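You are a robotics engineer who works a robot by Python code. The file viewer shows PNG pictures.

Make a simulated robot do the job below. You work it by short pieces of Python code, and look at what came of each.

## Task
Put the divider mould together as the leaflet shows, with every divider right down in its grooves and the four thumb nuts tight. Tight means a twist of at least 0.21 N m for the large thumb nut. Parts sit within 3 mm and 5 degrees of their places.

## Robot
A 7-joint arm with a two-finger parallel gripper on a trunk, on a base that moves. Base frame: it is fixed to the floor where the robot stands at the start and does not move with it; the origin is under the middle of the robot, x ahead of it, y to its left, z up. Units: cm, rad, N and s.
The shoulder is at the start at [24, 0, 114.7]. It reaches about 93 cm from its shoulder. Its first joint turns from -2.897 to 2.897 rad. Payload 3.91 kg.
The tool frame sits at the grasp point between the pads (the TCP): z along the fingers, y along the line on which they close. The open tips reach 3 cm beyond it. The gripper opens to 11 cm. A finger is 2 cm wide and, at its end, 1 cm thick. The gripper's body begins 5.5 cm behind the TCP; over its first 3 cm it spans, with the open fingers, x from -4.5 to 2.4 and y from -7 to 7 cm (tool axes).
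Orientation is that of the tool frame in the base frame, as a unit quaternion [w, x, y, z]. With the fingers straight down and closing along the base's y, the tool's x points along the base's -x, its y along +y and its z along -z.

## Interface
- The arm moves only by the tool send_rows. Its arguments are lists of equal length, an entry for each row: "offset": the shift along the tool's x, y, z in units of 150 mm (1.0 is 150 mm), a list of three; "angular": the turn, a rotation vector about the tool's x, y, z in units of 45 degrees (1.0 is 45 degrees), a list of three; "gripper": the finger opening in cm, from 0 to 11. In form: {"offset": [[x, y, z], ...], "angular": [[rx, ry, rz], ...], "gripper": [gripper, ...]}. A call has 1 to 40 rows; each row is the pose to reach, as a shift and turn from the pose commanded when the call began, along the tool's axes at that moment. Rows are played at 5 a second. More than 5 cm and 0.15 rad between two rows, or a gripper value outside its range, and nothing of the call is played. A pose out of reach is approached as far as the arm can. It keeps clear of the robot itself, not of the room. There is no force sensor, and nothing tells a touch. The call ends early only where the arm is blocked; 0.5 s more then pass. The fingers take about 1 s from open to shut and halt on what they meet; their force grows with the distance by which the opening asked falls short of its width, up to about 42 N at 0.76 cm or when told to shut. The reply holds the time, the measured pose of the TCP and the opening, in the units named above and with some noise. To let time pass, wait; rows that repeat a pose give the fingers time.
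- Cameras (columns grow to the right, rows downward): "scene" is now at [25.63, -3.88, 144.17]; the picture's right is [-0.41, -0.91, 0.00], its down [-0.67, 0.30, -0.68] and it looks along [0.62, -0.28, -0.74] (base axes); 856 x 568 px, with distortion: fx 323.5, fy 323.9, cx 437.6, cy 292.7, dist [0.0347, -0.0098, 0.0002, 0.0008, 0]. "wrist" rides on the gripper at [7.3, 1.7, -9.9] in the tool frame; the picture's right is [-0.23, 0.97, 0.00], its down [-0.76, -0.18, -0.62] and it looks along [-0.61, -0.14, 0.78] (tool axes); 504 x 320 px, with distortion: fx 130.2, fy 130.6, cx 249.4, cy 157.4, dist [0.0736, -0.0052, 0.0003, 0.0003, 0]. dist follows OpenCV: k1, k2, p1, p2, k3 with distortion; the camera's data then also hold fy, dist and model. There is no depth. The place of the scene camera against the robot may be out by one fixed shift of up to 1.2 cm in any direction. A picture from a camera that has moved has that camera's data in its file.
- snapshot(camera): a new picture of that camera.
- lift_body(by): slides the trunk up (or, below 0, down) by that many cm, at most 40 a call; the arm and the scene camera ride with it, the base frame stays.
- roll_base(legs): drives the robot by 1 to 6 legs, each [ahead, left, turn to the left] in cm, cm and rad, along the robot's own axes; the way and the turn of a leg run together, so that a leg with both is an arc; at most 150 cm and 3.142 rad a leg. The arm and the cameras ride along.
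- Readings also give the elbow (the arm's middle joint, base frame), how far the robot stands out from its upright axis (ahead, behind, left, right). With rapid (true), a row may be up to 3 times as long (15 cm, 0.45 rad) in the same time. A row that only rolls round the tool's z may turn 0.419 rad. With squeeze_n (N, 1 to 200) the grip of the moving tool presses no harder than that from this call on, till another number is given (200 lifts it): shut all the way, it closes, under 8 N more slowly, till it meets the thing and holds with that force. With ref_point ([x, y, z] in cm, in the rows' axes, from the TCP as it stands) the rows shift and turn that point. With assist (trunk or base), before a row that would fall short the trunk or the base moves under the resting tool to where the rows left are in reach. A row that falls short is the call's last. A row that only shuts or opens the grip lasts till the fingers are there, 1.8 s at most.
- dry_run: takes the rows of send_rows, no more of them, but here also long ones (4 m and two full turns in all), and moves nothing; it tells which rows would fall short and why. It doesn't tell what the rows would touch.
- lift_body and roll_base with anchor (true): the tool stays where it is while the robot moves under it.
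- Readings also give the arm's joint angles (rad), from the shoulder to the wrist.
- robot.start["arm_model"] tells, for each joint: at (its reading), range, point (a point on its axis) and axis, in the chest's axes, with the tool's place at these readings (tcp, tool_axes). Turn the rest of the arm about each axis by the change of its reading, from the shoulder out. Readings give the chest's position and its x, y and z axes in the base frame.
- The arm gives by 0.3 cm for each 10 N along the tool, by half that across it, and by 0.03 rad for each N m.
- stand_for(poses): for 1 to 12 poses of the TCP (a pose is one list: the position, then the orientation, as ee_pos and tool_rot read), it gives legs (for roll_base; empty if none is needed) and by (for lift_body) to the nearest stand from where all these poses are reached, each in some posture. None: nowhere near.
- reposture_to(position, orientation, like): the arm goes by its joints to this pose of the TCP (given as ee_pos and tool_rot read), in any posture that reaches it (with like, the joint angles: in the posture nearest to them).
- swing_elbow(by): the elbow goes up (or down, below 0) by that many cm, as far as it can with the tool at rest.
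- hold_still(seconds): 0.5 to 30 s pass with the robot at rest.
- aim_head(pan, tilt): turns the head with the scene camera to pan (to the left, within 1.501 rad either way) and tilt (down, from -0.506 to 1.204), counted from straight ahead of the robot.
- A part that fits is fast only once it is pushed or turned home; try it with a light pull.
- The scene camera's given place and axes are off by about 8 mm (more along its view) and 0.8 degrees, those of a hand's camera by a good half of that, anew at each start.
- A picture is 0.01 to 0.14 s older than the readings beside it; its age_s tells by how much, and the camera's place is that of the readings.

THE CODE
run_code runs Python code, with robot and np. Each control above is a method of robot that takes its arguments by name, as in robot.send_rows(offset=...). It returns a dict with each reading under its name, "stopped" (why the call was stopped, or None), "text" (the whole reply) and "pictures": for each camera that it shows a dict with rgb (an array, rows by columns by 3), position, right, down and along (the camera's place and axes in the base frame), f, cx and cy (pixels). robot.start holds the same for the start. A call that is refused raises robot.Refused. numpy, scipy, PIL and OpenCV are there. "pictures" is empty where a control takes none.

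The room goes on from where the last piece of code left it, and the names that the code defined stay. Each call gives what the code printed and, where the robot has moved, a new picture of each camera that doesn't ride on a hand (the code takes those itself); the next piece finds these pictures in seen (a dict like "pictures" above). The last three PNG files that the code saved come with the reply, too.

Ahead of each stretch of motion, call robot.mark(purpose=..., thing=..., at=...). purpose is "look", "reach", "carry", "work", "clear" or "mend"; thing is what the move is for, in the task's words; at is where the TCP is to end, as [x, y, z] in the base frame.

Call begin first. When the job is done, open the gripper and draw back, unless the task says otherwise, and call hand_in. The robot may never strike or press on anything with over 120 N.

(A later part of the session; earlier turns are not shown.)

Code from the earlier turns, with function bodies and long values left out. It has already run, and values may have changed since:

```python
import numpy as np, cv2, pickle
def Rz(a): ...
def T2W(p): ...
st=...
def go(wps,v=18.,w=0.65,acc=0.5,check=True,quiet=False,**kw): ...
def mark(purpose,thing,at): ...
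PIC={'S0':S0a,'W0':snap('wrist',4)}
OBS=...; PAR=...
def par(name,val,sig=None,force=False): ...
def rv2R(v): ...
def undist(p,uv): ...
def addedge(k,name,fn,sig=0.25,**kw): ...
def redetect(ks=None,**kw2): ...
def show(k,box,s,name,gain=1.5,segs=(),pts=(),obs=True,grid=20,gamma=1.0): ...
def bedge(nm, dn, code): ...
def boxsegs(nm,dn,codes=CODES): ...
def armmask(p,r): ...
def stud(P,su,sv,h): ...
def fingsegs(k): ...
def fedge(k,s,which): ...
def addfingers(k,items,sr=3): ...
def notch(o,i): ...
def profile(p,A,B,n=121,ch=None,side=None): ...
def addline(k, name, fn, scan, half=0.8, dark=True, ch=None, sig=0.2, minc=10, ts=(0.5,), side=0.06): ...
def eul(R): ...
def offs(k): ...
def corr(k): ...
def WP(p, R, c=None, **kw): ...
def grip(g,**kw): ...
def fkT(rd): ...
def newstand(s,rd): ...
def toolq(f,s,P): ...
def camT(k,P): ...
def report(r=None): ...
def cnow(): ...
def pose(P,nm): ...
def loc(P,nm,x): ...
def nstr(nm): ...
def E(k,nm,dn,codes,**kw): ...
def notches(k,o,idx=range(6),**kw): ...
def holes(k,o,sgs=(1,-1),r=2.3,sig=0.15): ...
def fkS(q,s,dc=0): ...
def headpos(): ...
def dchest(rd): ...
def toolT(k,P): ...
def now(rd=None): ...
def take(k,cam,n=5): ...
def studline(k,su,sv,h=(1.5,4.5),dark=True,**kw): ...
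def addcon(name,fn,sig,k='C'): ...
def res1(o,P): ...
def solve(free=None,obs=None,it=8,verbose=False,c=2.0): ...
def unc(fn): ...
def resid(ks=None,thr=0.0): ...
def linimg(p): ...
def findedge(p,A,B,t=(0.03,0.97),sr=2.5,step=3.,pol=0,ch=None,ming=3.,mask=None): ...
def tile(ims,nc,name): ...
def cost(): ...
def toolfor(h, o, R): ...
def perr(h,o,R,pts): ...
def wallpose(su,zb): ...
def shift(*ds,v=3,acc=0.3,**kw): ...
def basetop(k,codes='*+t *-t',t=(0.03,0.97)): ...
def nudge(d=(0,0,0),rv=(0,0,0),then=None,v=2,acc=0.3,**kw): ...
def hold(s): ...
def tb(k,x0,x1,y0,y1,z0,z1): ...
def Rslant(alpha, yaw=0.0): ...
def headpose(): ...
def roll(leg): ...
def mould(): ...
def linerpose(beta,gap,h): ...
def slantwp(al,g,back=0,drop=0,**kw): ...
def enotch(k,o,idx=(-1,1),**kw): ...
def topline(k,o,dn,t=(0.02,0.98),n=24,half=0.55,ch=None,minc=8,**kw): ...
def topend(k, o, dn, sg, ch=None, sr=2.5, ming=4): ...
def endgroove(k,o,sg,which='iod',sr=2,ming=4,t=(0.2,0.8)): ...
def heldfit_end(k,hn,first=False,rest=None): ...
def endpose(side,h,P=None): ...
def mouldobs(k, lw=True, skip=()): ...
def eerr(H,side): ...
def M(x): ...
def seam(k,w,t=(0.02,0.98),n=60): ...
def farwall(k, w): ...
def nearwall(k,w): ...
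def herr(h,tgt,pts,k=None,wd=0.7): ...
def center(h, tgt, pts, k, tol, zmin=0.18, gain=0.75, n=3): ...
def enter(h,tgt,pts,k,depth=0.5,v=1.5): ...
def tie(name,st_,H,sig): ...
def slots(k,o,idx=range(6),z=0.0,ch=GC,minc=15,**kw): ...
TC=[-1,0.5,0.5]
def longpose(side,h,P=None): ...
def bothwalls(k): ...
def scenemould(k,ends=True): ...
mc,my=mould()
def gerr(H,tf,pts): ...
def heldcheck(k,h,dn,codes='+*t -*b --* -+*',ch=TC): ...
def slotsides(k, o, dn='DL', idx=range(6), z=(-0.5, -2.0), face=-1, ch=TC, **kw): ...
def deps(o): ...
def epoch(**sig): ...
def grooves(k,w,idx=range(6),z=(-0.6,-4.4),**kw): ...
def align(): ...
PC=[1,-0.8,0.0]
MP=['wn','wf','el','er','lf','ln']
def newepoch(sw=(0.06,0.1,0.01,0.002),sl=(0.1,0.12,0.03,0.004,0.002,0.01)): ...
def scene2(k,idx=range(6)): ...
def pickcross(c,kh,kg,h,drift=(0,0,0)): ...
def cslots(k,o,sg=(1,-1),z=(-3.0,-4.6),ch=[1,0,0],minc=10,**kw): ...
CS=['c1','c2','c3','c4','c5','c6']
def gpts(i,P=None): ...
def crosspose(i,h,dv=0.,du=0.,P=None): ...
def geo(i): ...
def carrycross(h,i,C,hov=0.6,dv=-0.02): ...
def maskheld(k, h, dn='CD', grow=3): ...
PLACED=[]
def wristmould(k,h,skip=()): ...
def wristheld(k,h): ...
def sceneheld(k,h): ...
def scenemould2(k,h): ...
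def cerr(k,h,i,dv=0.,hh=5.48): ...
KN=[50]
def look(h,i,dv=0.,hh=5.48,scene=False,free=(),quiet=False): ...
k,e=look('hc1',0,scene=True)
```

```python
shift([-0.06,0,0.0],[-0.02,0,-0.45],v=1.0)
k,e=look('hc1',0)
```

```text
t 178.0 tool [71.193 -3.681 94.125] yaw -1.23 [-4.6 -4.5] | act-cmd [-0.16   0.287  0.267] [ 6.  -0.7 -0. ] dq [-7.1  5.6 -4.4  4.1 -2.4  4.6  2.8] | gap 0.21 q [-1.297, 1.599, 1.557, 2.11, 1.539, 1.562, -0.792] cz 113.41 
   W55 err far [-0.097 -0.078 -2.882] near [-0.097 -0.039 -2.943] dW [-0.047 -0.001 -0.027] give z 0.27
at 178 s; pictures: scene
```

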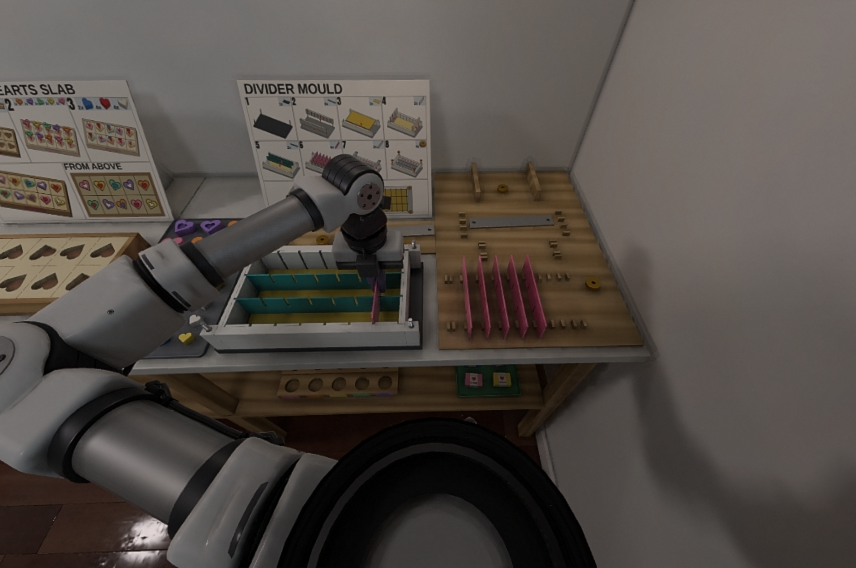

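```python
shift([0.07,0.0,-2.0],[0,0,-0.42],v=3)
k,e=look('hc1',0,hh=0.38,scene=True);resid([k,'S'+k[1:]])
show('S'+k[1:],(290,220,440,370),7,'b.png',obs=False);show(k,(0,0,504,220),3,'a.png')
```

```text
t 179.4 tool [71.134 -3.692 91.948] yaw -1.17 [-5.9 -0.9] | act-cmd [-0.288  0.276  0.51 ] [4.7 2.9 1.1] dq [ -8.7   8.5  -9.2   6.5 -10.7   9.1   1.4] | gap 0.21 q [-1.295, 1.574, 1.604, 2.107, 1.581, 1.536, -0.792] cz 113.51 
   W56 err far [-0.095 -0.077  0.073] near [-0.095 -0.037  0.071] dW [0.029 0.015 0.035] give z 0.51
W56 wfn1[0.06] wfn2[-0.07] wf-*t[0.24] wf+*t[-0.3] wfseam[0.08] lftop[-0.18] lntop[0.28] el-*t[-0.04] el+*t[0.21] er-*t[-0.05] er+*t[0.06]
S56 wnn0[-0.06] wnn1[-0.07] wnn2[0.02] wnn3[-0.04] wnn4[0.02] wn-*t[0.13] wn+*t[0.02] wn+*b[-0.23] base-*b[0.] er-*t[0.15] er+*t[-0.11] lfS3[0.08] lfS4[0.16] lf+*t[-0.05] lf-*b[-0.11] lnS1[-0.04] lnS2[-0.05] lnS3[-0.04] lnS4[0.06] lnS5[0.02] ln+*t[0.04] ln-*b[0.23]
at 179 s; pictures: scene, b.png, a.png
```

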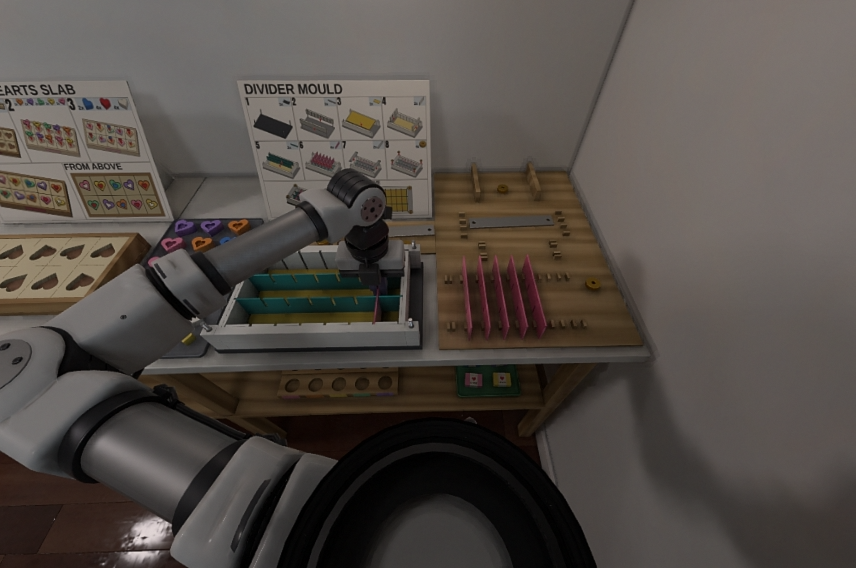

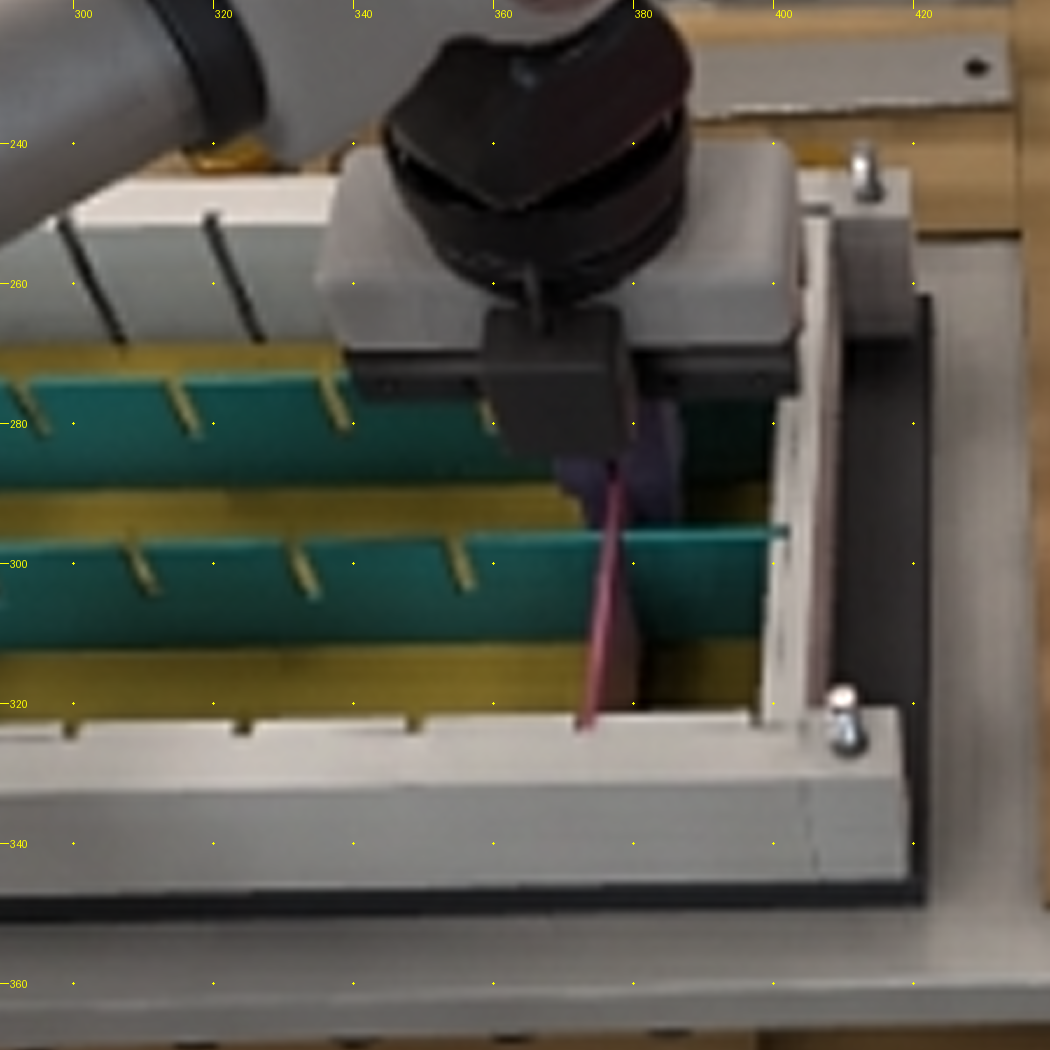

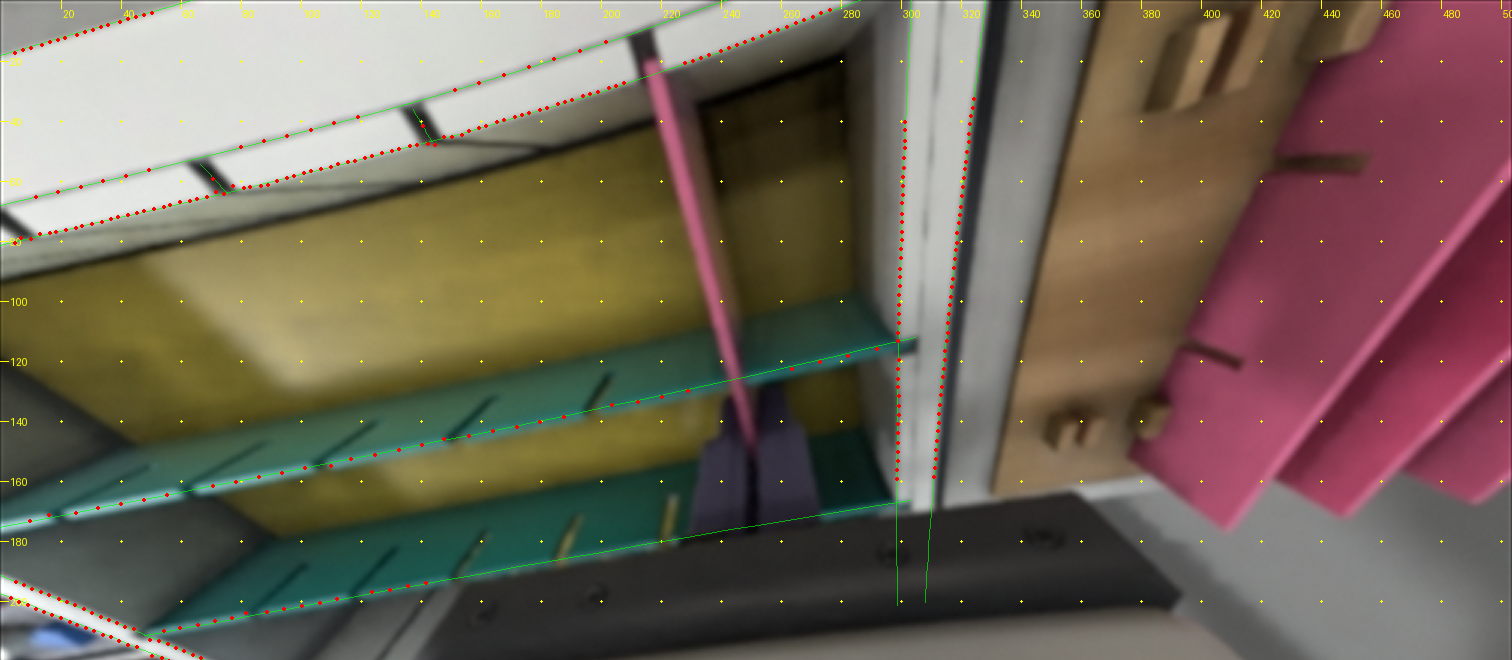

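```python
def wristmould(k,h,skip=()):
    m0=maskheld(k,h)
    r=notches(k,'wf',idx=[i for i in range(6) if i not in skip],minc=25);E(k,'wf','LW','-*t +*t',sr=1.8,ming=4,t=(0.12,0.88));seam(k,'wf')
    for n in('lf','ln'): E(k,n,'DL','-*t +*b',sr=2,ming=4,ch=TC,t=(0.03,0.97))
    for e in('el','er'): E(k,e,'ED','-*t +*t',sr=1.8,ming=4,t=(0.1,0.9))
    PIC[k]['mask']=m0;return r
shift([0.03,0,0.3],[0.13,0,0.05],v=1.2)
newepoch();OBS[:]=[]
k,e=look('hc1',0,hh=0.38,scene=True,free=MP);resid([k,'S'+k[1:]]);geo(0);geo(5)
def placed(name,k,h):
    o,R=pose(PAR,(k,h));par(name,np.r_[o,np.arctan2(R[1,0],R[0,0]),0,0],[0.1,0.06,0.05,0.005,0.005,0.01],force=True)
    if name not in PLACED: PLACED.append(name)
    A,B,F,N=gpts(int(name[1]));print(name,PAR[name].round(3),'off centre',((o-(A+B)/2)@Rz(my)).round(3))
placed('x0',k,'hc1')
```

```text
t 180.4 tool [71.213 -3.717 92.022] yaw -1.28 [-3.8 -1.2] | act-cmd [-0.37   0.25   0.234] [ 6.9  2.5 -0.9] dq [-9.2  6.1 -2.9  9.8 -3.6  6.2  0.4] | gap 0.21 q [-1.293, 1.576, 1.602, 2.107, 1.58, 1.538, -0.792] cz 113.48 
   W57 err far [-0.068 -0.075  0.071] near [-0.068 -0.023  0.07 ] dW [-0.026  0.017 -0.041] give z 0.23
W57 wfn1[0.1] wfn2[-0.11] wf-*t[0.12] wf+*t[-0.17] wfseam[0.07] lf-*t[-0.09] lf+*b[0.09] ln-*t[-0.14] ln+*b[0.31] el-*t[-0.05] el+*t[0.12] er-*t[-0.02] er+*t[0.02]
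S57 wnn0[-0.09] wnn1[-0.09] wnn2[0.01] wnn3[0.04] wnn4[0.11] wn-*t[0.12] wn+*t[0.05] wn+*b[-0.21] base-*b[0.05] er-*t[0.07] er+*t[-0.2] lfS3[-0.06] lfS4[0.03] lf+*t[0.15] lf-*b[-0.16] lnS1[-0.06] lnS2[-0.07] lnS3[-0.05] lnS4[0.05] lnS5[-0.] ln+*t[0.04] ln-*b[-0.08]
slot 0 long u offset -0.085 spacing 5.655 v offsets far -0.033 near -0.067 walls apart 17.141
slot 5 long u offset -0.173 spacing 5.753 v offsets far -0.033 near -0.067 walls apart 17.123
x0 [71.213 -3.712 92.456  1.548  0.     0.   ] off centre [-0.154 -0.062 -0.01 ]
at 180 s; pictures: scene
```

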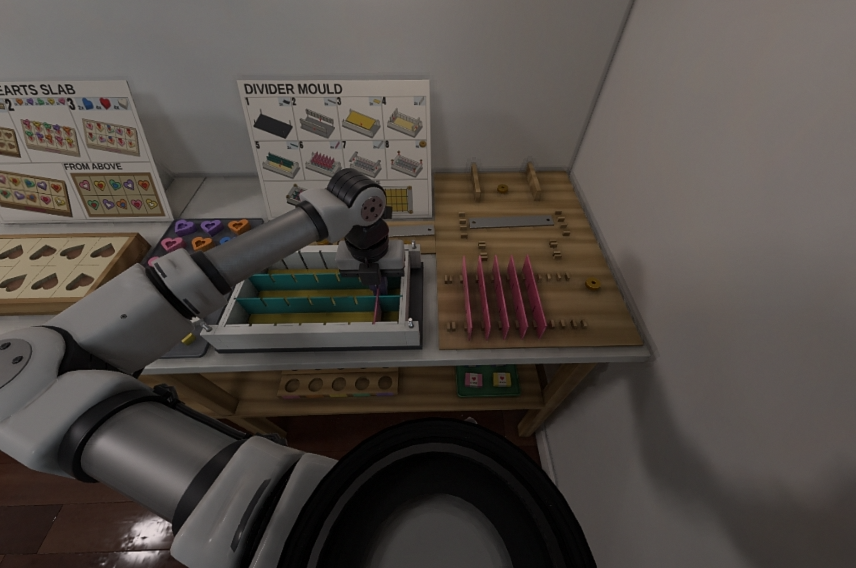

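```python
C3=(np.array([-0.1,0.03,0.06]),rv2R(np.array([3.8,1.8,4.0])/1000))
def tocross(c):
    d=PAR[c];yaw=np.degrees(d[3])-90
    mark('clear','cross divider',st.p+T2W([0,0,5.5]))
    grip(1.7,quiet=True)
    mark('reach','cross divider',T2W([d[0],d[1],90.15]))
    w=[dict(p=st.p+T2W([0,0,5.6]),r=2.0,v=13),WP([d[0],d[1],97.6],yaw,C3,r=2),WP([d[0],d[1],94.6],yaw,C3,v=9)]
    go(w)
    KN[0]+=1;k='W%d'%KN[0];ks='S%d'%KN[0];take(k,'wrist');take(ks,'scene',6);return k,ks
def rackobs(k,j,held=None):
    # j: index of the divider under the hand
    if held is None:
        E(k,CS[j],'CD','+*t',sr=3,ming=4,ch=PC);topend(k,CS[j],'CD',-1,ch=PC,sr=3)
        if j+1<6: topend(k,CS[j+1],'CD',-1,ch=PC,sr=3)
    for c in CS[j+1:j+(5 if held is None else 4)]: E(k,c,'CD','-*t',sr=3,ming=4,ch=PC)
    for c in (CS[j+3:j+5] if held is None else CS[j+2:j+4]): cslots(k,c)
    E(k,'wf','LW','-*t +*t',sr=2,ming=4,t=(0.0,0.5));E(k,'wf','LW','*-t',sr=2,ming=4);E(k,'er','ED','-*t +*t',sr=2,ming=4,t=(0.1,0.9))
def hoverfit(k,ks,j):
    newepoch();OBS[:]=[]
    for c in CS[j:]: par(c,PAR[c].copy(),[0.03,0.05,0.02,0.003,0.0005,0.01],force=True)
    for it in range(2):
        rackobs(k,j);scenemould2(ks,None)
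        solve(free=MP+CS[j:]+['d'+k,'d'+ks])
    resid([k,ks],thr=0.3);print(CS[j],PAR[CS[j]].round(3),'tool',toolT(k,PAR)[0].round(3),PAR['d'+k][:3].round(3));geo(0);geo(5)
k,ks=tocross('c2');hoverfit(k,ks,1)
show(k,(0,0,504,220),3,'a.png');show(ks,(190,220,440,370),6,'b.png',obs=False)
```

```text
t 184.0 tool [ 70.948 -20.795  94.577] yaw -0.73 [-1.2 -2.5] | act-cmd [-0.02   0.231  0.037] [ 2.6 -0.7  3.6] dq [-5.3  1.6 -0.3  2.1  0.   1.5 -0.4] | gap 1.71 q [-0.892, 1.641, 1.562, 2.135, 1.508, 1.539, -1.23] cz 113.31 
c2 [ 70.867 -20.976  90.639   1.558   0.      0.001] tool [ 70.899 -20.796  94.545] [-0.05  -0.001 -0.033]
slot 0 long u offset -0.082 spacing 5.669 v offsets far -0.026 near -0.080 walls apart 17.154
slot 5 long u offset -0.208 spacing 5.750 v offsets far -0.026 near -0.080 walls apart 17.163
at 184 s; pictures: scene, a.png, b.png
```

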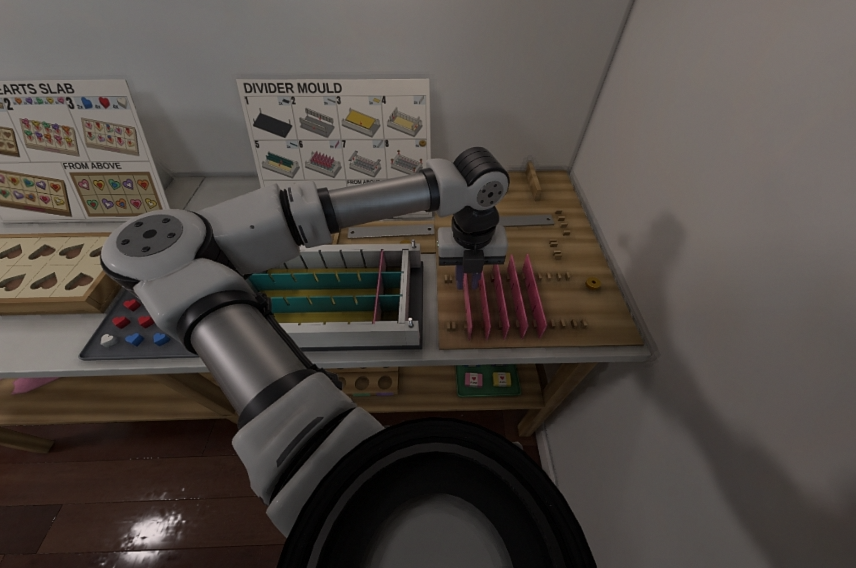

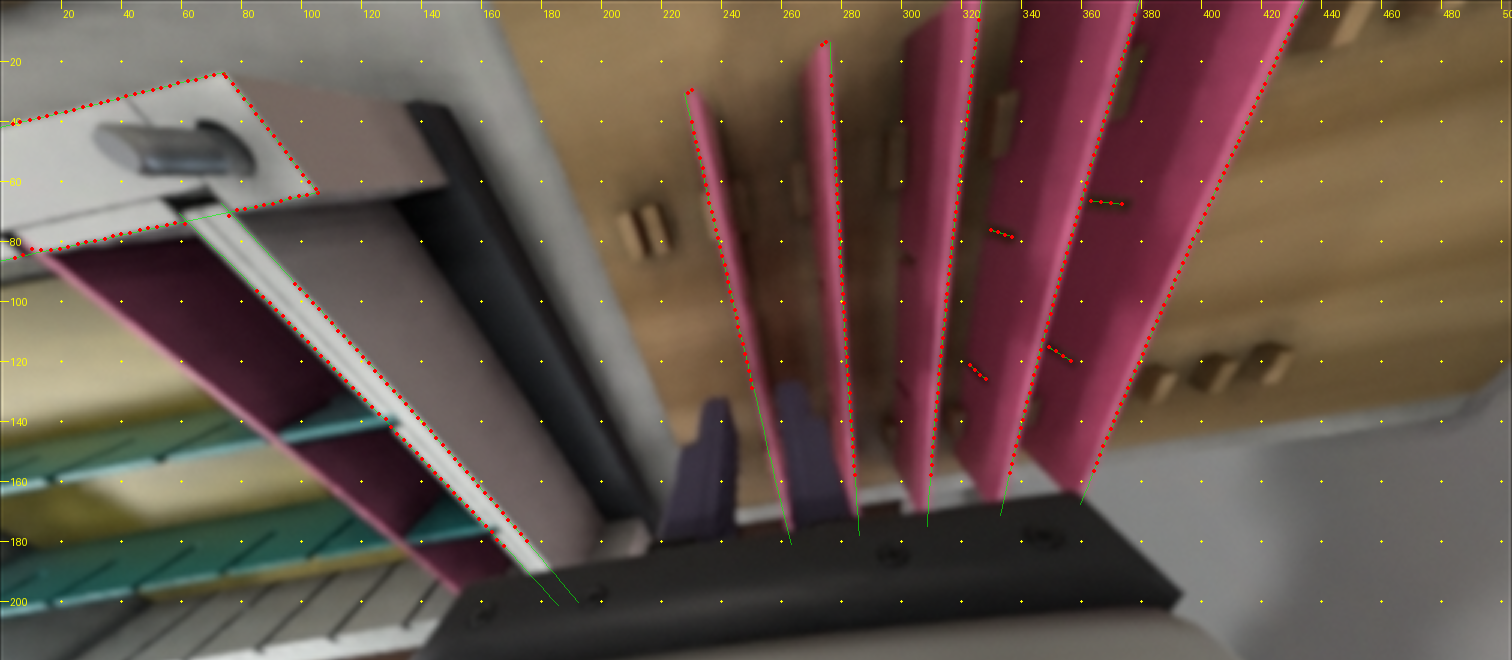

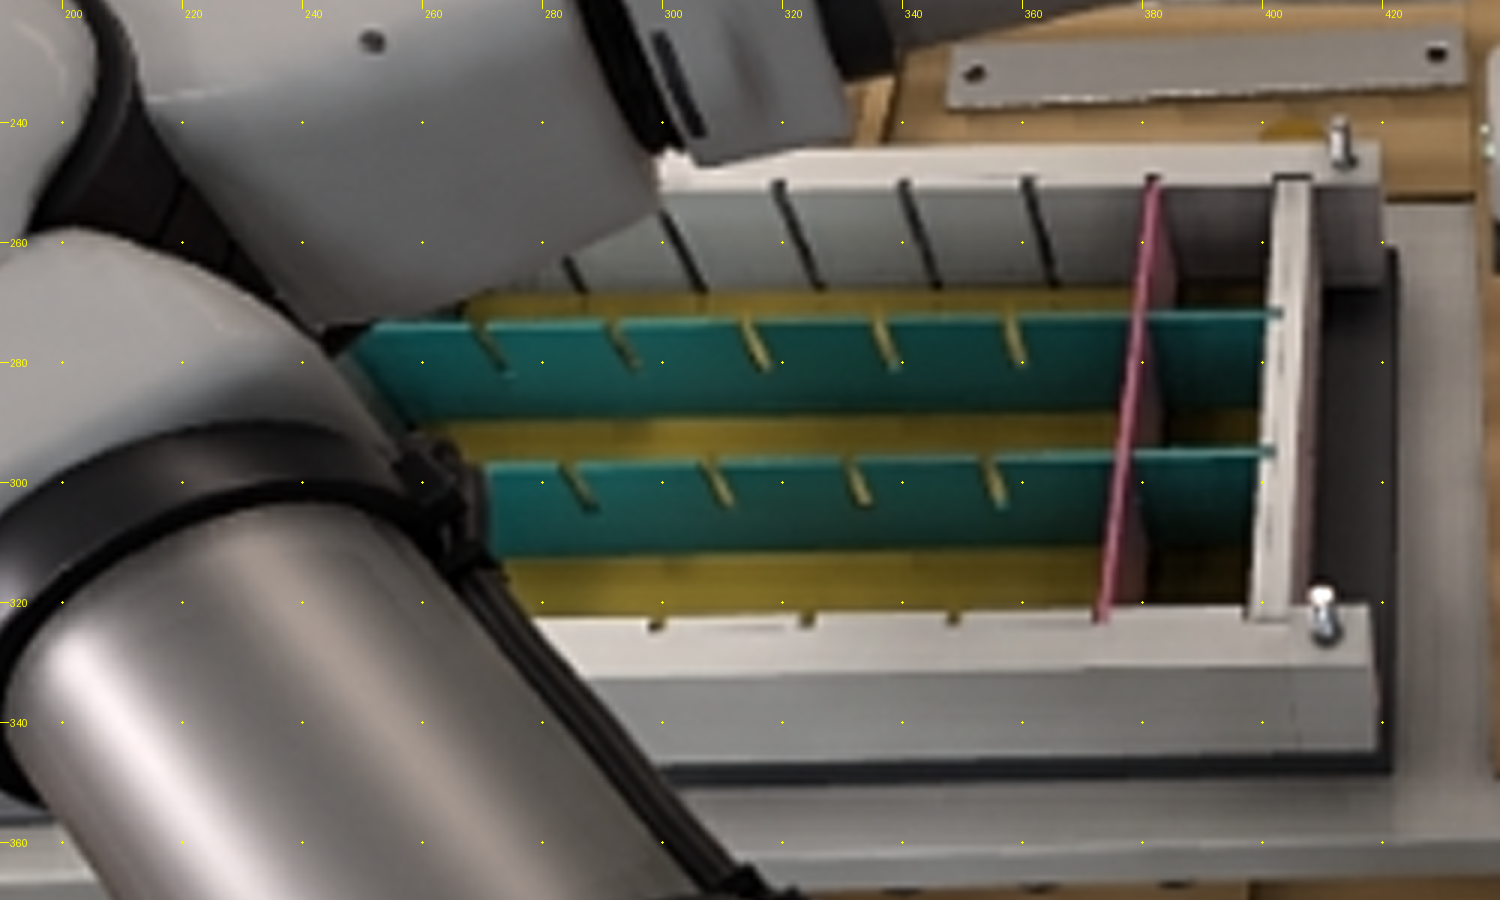

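```python
def fetch(j,i,kh,C,drift=(-0.05,0.08,0),dv=0.03,hov=0.45):
    c=CS[j];h='h'+c;KN[0]+=1;kg='W%d'%KN[0]
    H=pickcross(c,kh,kg,h,drift)
    par(h,PAR[h].copy()*[0,1,1,0,0,0]+[-0.01,0,0,0,0,-0.004],[0.02,0.2,0.2,0.002,0.01,0.003],force=True)
    for it in range(2):
        E(kg,H,'CD','+*t',sr=2.5,ming=4,ch=PC,t=(0.01,0.4));topend(kg,H,'CD',-1,ch=PC,sr=3);rackobs(kg,j,held=h)
        solve(free=[h,'d'+kg,'d'+kh]+CS[j:])
    print(h,PAR[h].round(4));resid([kg],thr=0.4)
    assert 0.12<st.last['finger_gap']<0.35
    carrycross(h,i,C,hov=hov,dv=dv)
    KN[0]+=1;k='W%d'%KN[0];ks='S%d'%KN[0];take(k,'wrist');take(ks,'scene',8)
    for it in range(2):
        wristmould(k,h);wristheld(k,h);scenemould2(ks,h);sceneheld(ks,h)
        solve(free=MP+[h,'d'+k,'d'+ks,'d'+kg,'d'+kh,'dS'+kh[1:]])
    resid([k,ks],thr=0.35);print(h,PAR[h].round(4));e=cerr(k,h,i);print('err far',e[0].round(3),'near',e[1].round(3));geo(i)
    return h,k,e
C4=(np.array([-0.24,0.24,0.17]),rv2R(np.array([3,0,0.5])/1000))
h,k,e=fetch(1,1,k,C4)
show(k,(0,0,504,220),3,'a.png')
```

```text
t 186.2 tool [ 70.787 -21.053  90.305] yaw -0.66 [-0.8 -0.8] | act-cmd [-0.2    0.233  0.19 ] [3.  1.  4.8] dq [-7.   3.8 -3.1  7.4 -4.2  3.9 -4.8] | gap 0.2 q [-0.881, 1.593, 1.655, 2.136, 1.597, 1.487, -1.244] cz 113.31 
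hc2 [-0.015 -0.105  0.362 -0.001  0.002 -0.004]
t 189.7 tool [71.294  0.561 97.711] yaw -0.72 [-6.3 -0.8] | act-cmd [-0.192  0.122  0.307] [1.  0.8 5.6] dq [-5.5  4.  -6.1  3.4 -6.5  4.5 -4.2] | gap 0.2 q [-1.365, 1.602, 1.461, 2.054, 1.487, 1.649, -0.682] cz 113.39 
W60 ln+*b[0.43]
S60 hc2-+*[-1.54]
hc2 [-0.014 -0.106  0.358 -0.002  0.    -0.004]
err far [ 0.005 -0.026  0.575] near [ 0.005 -0.108  0.571]
slot 1 long u offset -0.098 spacing 5.676 v offsets far -0.031 near -0.076 walls apart 17.145
at 190 s; pictures: scene, a.png
```

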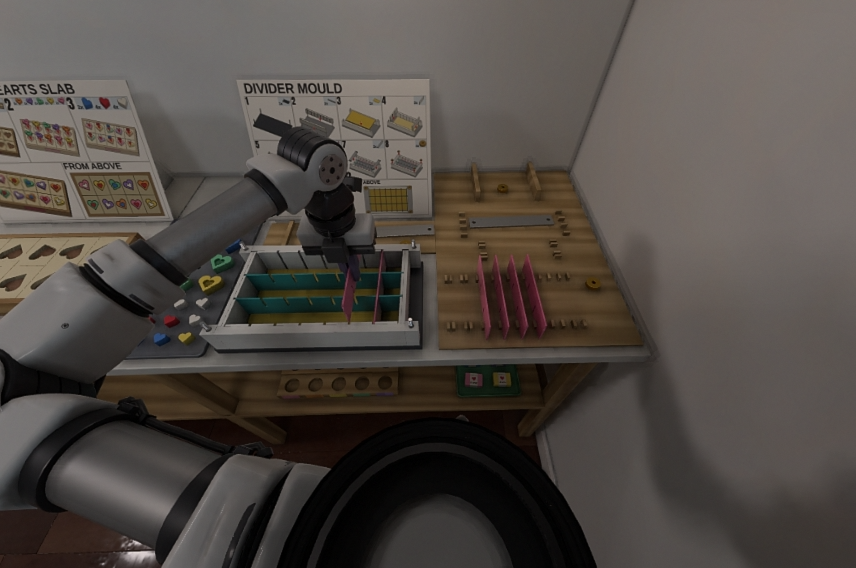

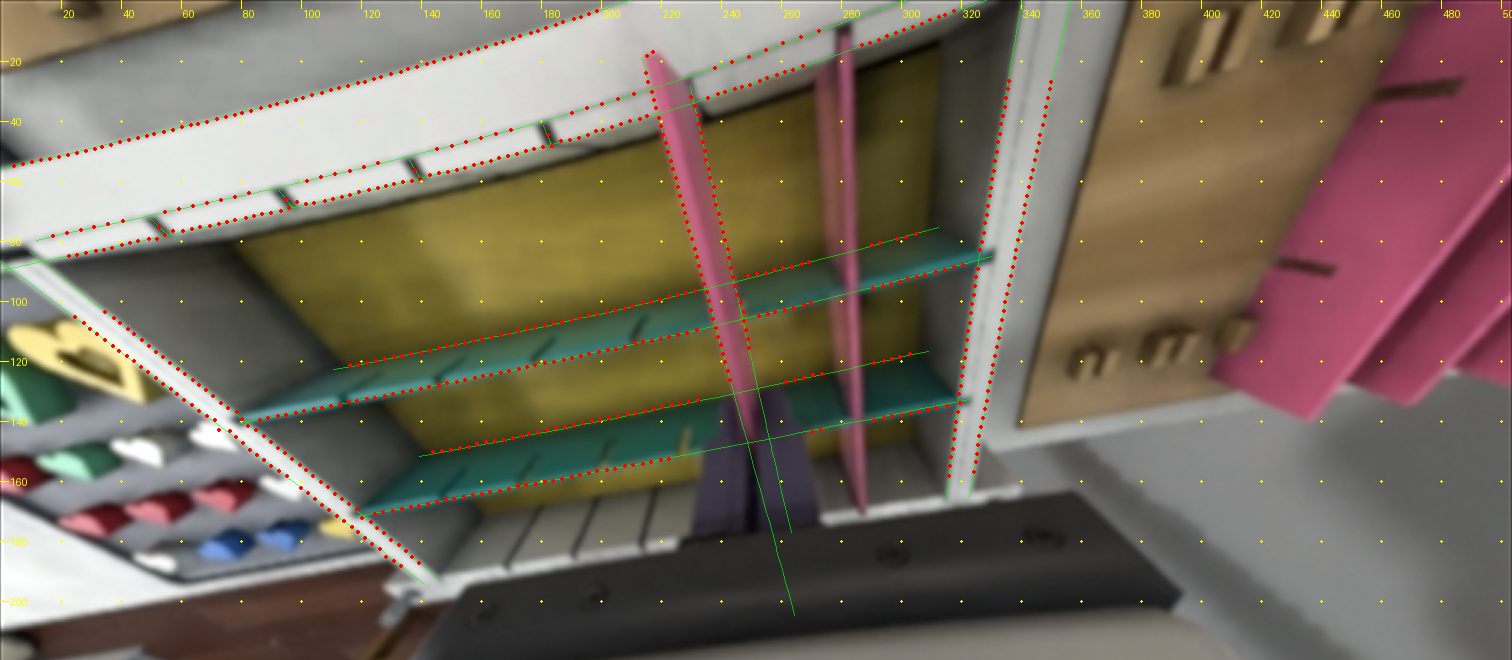

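```python
nudge([0,0.03,-0.72],[0,0,-2],then=[0,0.04,-0.08],v=1.3)
k,e=look(h,1)
```

```text
t 190.9 tool [71.209  0.666 96.734] yaw -0.78 [-6.8 -1.1] | act-cmd [-0.276  0.157  0.13 ] [0.5 0.5 6.6] dq [-8.6  1.6 -2.9  6.6 -3.1  2.1 -4.8] | gap 0.2 q [-1.37, 1.59, 1.48, 2.059, 1.506, 1.637, -0.679] cz 113.39 
   W61 err far [-0.097  0.046 -0.359] near [-0.097 -0.023 -0.368] dW [-0.058  0.007  0.031] give z 0.13
at 191 s; pictures: scene
```

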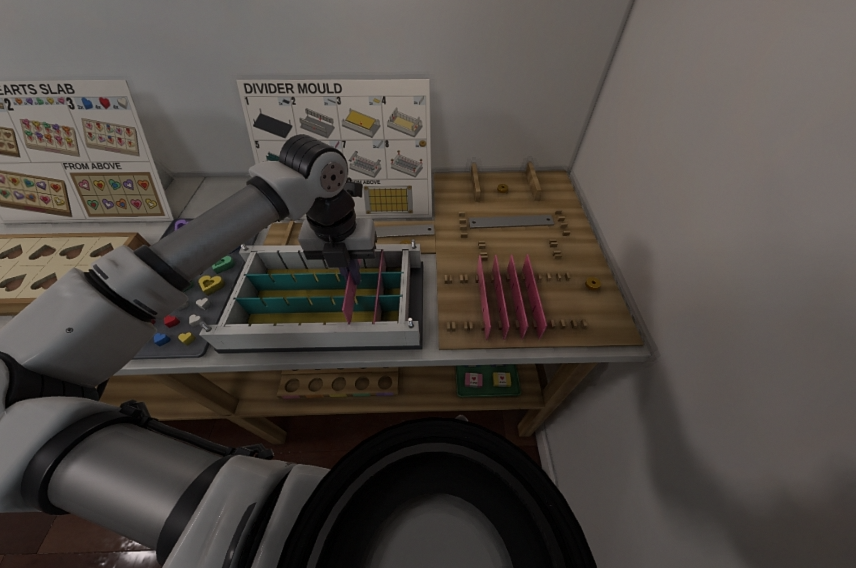

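```python
shift([0.05,-0.04,-2.05],v=2.8)
k,e=look(h,1,free=[]);resid([k],0.3)
```

```text
t 192.3 tool [71.202  0.685 94.79 ] yaw -0.74 [-6.   0.2] | act-cmd [-0.333  0.216  0.236] [1.3 1.8 7.2] dq [-10.    3.4  -4.5   7.1  -5.6   4.4  -4.6] | gap 0.2 q [-1.372, 1.569, 1.52, 2.063, 1.543, 1.613, -0.679] cz 113.39 
   W62 err far [-0.042  0.055 -2.318] near [-0.042 -0.023 -2.309] dW [ 0.009 -0.012  0.025] give z 0.24
W62 wf+*t[-0.34] ln+*b[0.69]
at 192 s; pictures: scene
```

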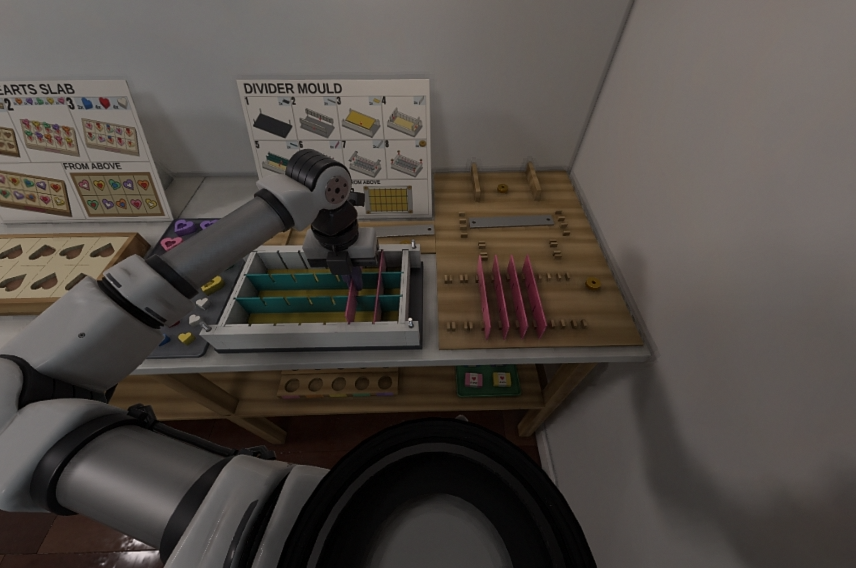

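```python
shift([0.02,-0.05,-0.2],[0,-0.02,-0.42],v=1.2)
k,e=look(h,1)
```

```text
t 193.5 tool [71.317  0.608 94.119] yaw -0.89 [-3.9  1.1] | act-cmd [-0.238  0.209  0.185] [3.4 2.6 4.8] dq [-6.6  3.9 -2.7  4.3 -3.9  4.8 -2.5] | gap 0.2 q [-1.367, 1.562, 1.534, 2.061, 1.557, 1.606, -0.679] cz 113.39 
   W63 err far [ 0.038 -0.003 -2.983] near [ 0.038 -0.04  -2.959] dW [-0.023  0.016  0.038] give z 0.19
at 194 s; pictures: scene
```

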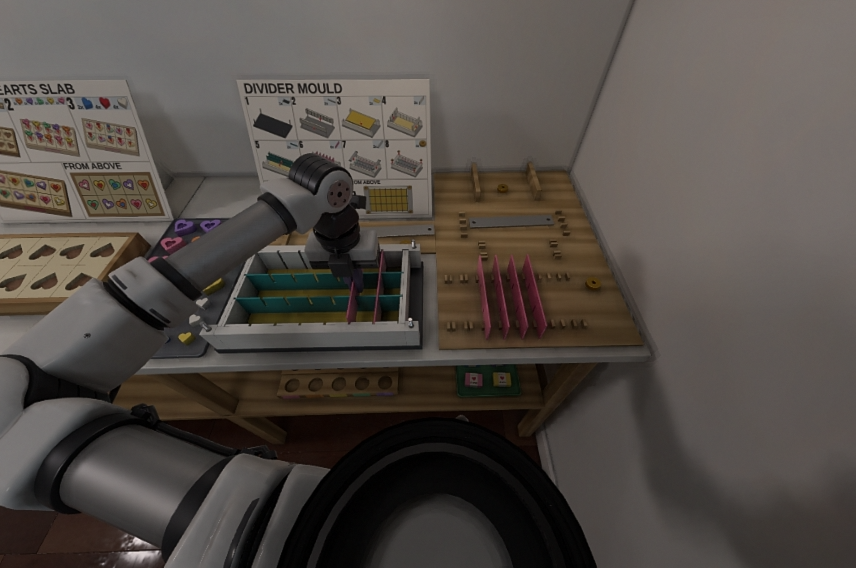

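```python
def seat(h,i,e,du=0.0):
    z=e[:,2].mean()+5.03
    shift([du,0,-(z-0.3)],[0,0,-0.47],v=3.2)
    k,e=look(h,i,hh=0.45)
    placed('x%d'%i,k,h)
    return k,e
k,e=seat(h,1,e,du=0.14)
if np.abs(e[:,2]).max()<0.12:
    k,ks=tocross('c3');hoverfit(k,ks,2)
    show(ks,(190,220,440,370),6,'b.png',obs=False)
```

```text
t 194.7 tool [71.404  0.642 92.075] yaw -0.93 [-3.5 -1.5] | act-cmd [-0.292  0.244  0.37 ] [3.8 0.1 4. ] dq [-9.5  5.9 -6.2  7.8 -5.3  5.4 -2.2] | gap 0.2 q [-1.367, 1.539, 1.576, 2.058, 1.599, 1.578, -0.675] cz 113.4 
   W64 err far [ 0.165 -0.038 -0.019] near [ 0.165 -0.055 -0.031] dW [ 0.007 -0.051 -0.002] give z 0.37
x1 [71.516  0.576 92.431  1.553  0.     0.   ] off centre [ 0.064 -0.054 -0.036]
t 198.6 tool [ 70.922 -24.218  94.56 ] yaw -0.84 [-4.  -0.5] | act-cmd [-0.005  0.188  0.02 ] [-0.2  1.4  4.8] dq [-5.  -0.  -0.6  0.9 -1.6  0.7 -0.7] | gap 1.73 q [-0.799, 1.609, 1.548, 2.11, 1.525, 1.567, -1.297] cz 113.38 
c3 [ 70.827 -24.345  90.66    1.556   0.      0.005] tool [ 70.916 -24.253  94.59 ] [-0.006 -0.034  0.03 ]
slot 0 long u offset 0.039 spacing 5.644 v offsets far -0.035 near -0.079 walls apart 17.141
slot 5 long u offset -0.114 spacing 5.690 v offsets far -0.036 near -0.080 walls apart 17.154
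at 199 s; pictures: scene, b.png
```

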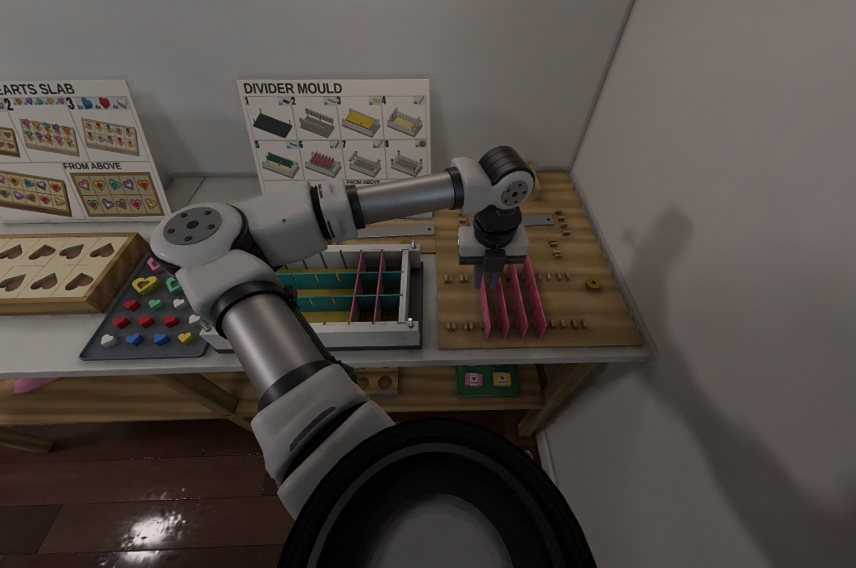

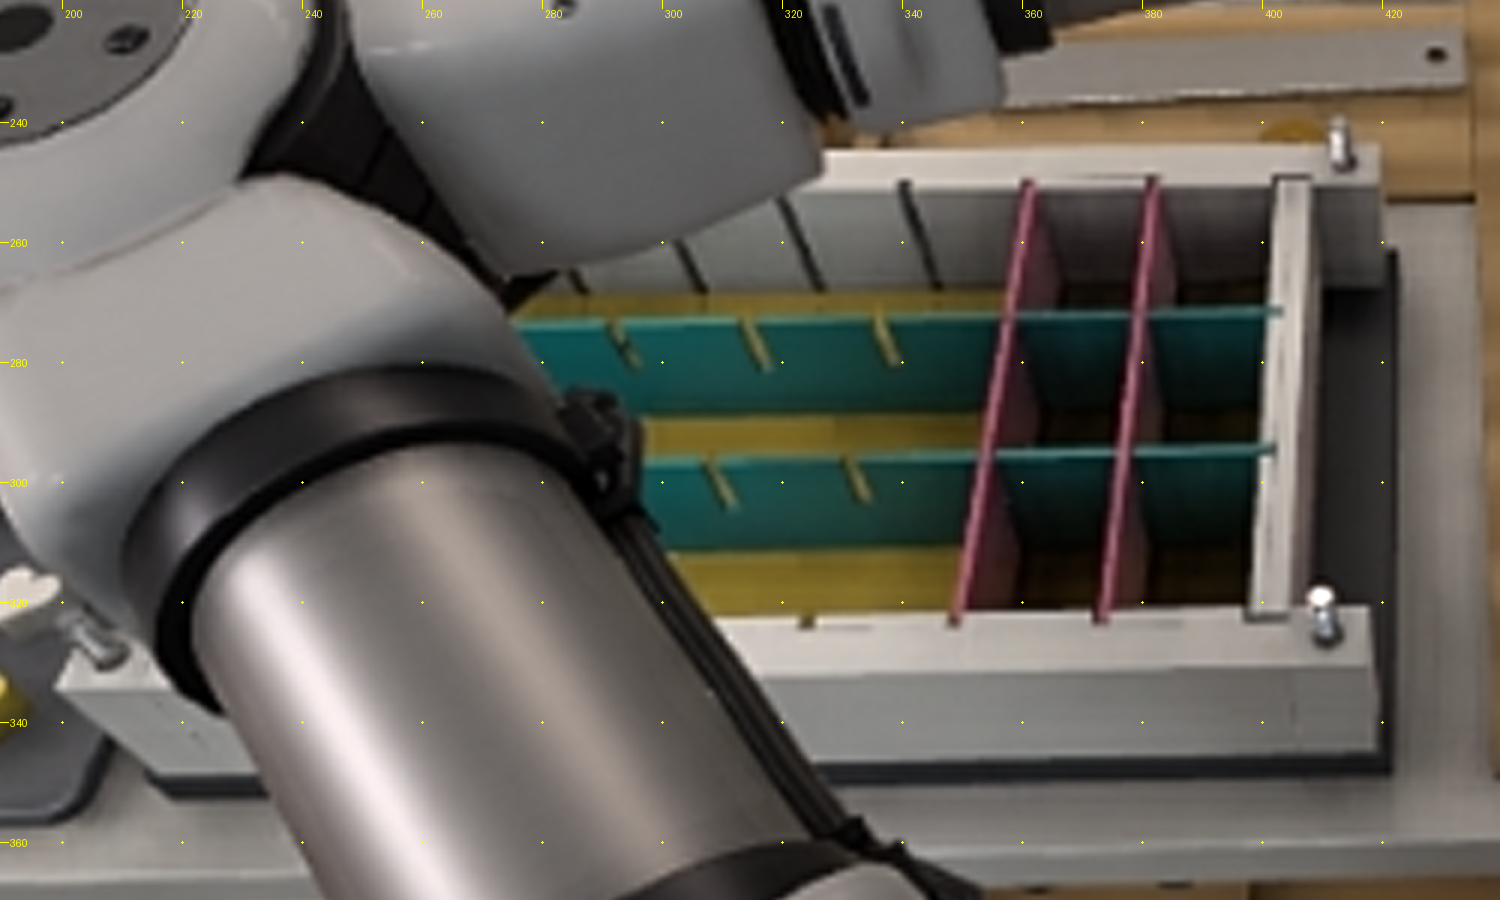

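```python
C4=(np.array([-0.25,0.17,0.2]),rv2R(np.array([1.5,0.5,4.5])/1000))
h,k,e=fetch(2,2,k,C4,drift=(-0.1,0.03,0.05),dv=-0.02)
```

```text
t 200.7 tool [ 70.882 -24.221  90.058] yaw -0.86 [-4.1 -1.2] | act-cmd [-0.056  0.308  0.038] [-0.3  0.6  4.5] dq [-9.1  0.6 -0.5  4.3 -1.2  0.2  0.5] | gap 0.26 q [-0.798, 1.559, 1.644, 2.11, 1.618, 1.51, -1.299] cz 113.38 
hc3 [-0.006  0.029  0.643  0.     0.001 -0.004]
t 204.6 tool [71.629  4.944 97.309] yaw -0.98 [-3.4 -1.4] | act-cmd [-0.152  0.215  0.217] [ 2.1 -0.5  7. ] dq [-6.2  3.2 -3.8  2.  -2.6  2.7 -3.1] | gap 0.25 q [-1.422, 1.606, 1.485, 1.99, 1.501, 1.632, -0.555] cz 113.66 
W67 ln+*b[0.43]
S67 hc3-+*[-1.46]
hc3 [-0.014  0.026  0.626 -0.001 -0.001 -0.004]
err far [0.013 0.045 0.465] near [ 0.013 -0.025  0.426]
slot 2 long u offset 0.009 spacing 5.667 v offsets far -0.015 near -0.077 walls apart 17.132
at 205 s; pictures: scene
```

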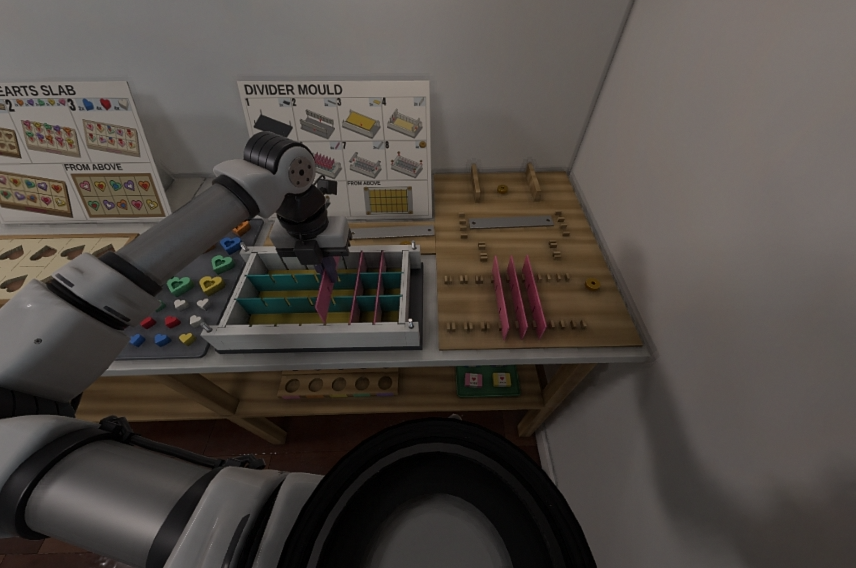

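```python
def stage1(h,i,e,dv=-0.02):
    m=e.mean(0);a=dv-m[1]-0.03
    shift([-m[0]+0.03,a*0.7,-(m[2]+0.17)],[0,a*0.3,-0.1],v=1.3,quiet=True)
    k,e=look(h,i);return k,e,e[:,2].max()<-0.13
def stage2(h,i,e,dv=-0.04):
    m=e.mean(0);shift([-m[0]*0.7+0.01,(dv-m[1])*0.7,-(2.35+m[2])],v=2.8,quiet=True)
    return look(h,i)
def stage3(h,i,e,dv=-0.04,g=0.5):
    m=e.mean(0);shift([-m[0]*g,(dv-m[1])*g*1.4,-0.15],[0,0,-(2.8+m[2])],v=1.2,quiet=True)
    k,e=look(h,i);return k,e,e[:,2].max()<-2.72
k,e,ok=stage1(h,2,e)
if ok: k,e=stage2(h,2,e);report()
```

```text
W68 err far [-0.096 -0.06  -0.195] near [-0.096 -0.088 -0.19 ] dW [-0.045  0.008  0.046] give z 0.24
   W69 err far [-0.02  -0.038 -2.442] near [-0.02  -0.077 -2.457] dW [-0.038 -0.053  0.08 ] give z 0.11
t 207.1 tool [71.577  4.92  94.331] yaw -1.00 [-0.7  0.4] | act-cmd [-0.298  0.227  0.111] [4.7 1.4 6.5] dq [-8.5  3.3 -0.9  6.7 -0.3  3.1 -4.7] | gap 0.25 q [-1.424, 1.574, 1.543, 1.998, 1.555, 1.595, -0.557] cz 113.65
at 207 s; pictures: scene
```

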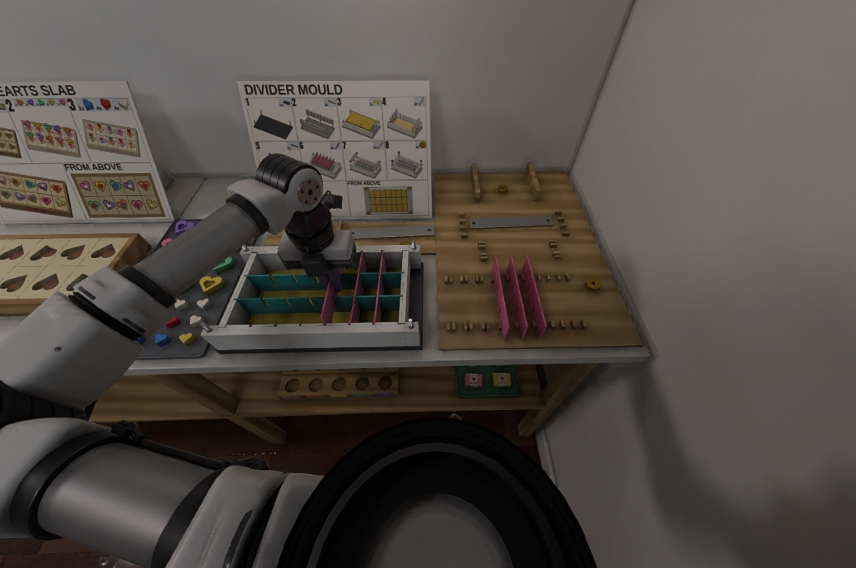

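```python
k,e,ok=stage3(h,2,e,dv=-0.05);print(ok)
if ok:
    k,e=seat(h,2,e,du=float(np.clip(0.05-e[:,0].mean(),0,0.12)))
    if np.abs(e[:,2]).max()<0.12:
        k,ks=tocross('c4');hoverfit(k,ks,3)
        show(ks,(190,220,440,370),6,'b.png',obs=False)
```

```text
W70 err far [-0.029 -0.027 -2.955] near [-0.029 -0.085 -2.992] dW [-0.064 -0.09  -0.059] give z 0.23
True
t 209.4 tool [71.657  4.863 91.859] yaw -1.07 [-2.6 -0.9] | act-cmd [-0.307  0.165  0.366] [2.8 0.  5.4] dq [-9.1  5.5 -5.9  8.7 -5.   4.9 -4.8] | gap 0.25 q [-1.422, 1.545, 1.59, 1.995, 1.6, 1.562, -0.555] cz 113.67 
   W71 err far [ 0.062 -0.005  0.01 ] near [ 0.062 -0.048 -0.025] dW [-0.041  0.044 -0.037] give z 0.37
x2 [71.59   4.896 92.448  1.552  0.     0.   ] off centre [ 0.061 -0.031 -0.02 ]
t 214.0 tool [ 70.884 -27.579  94.49 ] yaw -0.94 [-3.9 -2.7] | act-cmd [-0.021  0.203 -0.05 ] [-0.1 -0.9  4. ] dq [-6.  -0.5  0.9  3.6  1.8 -1.1 -1.6] | gap 1.69 q [-0.707, 1.632, 1.574, 2.08, 1.52, 1.534, -1.356] cz 113.6 
c4 [ 70.798 -27.728  90.68    1.555   0.      0.013] tool [ 70.852 -27.579  94.472] [-0.032 -0.001 -0.017]
slot 0 long u offset 0.100 spacing 5.660 v offsets far -0.019 near -0.079 walls apart 17.147
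slot 5 long u offset -0.075 spacing 5.634 v offsets far -0.020 near -0.080 walls apart 17.147
at 214 s; pictures: scene, b.png
```

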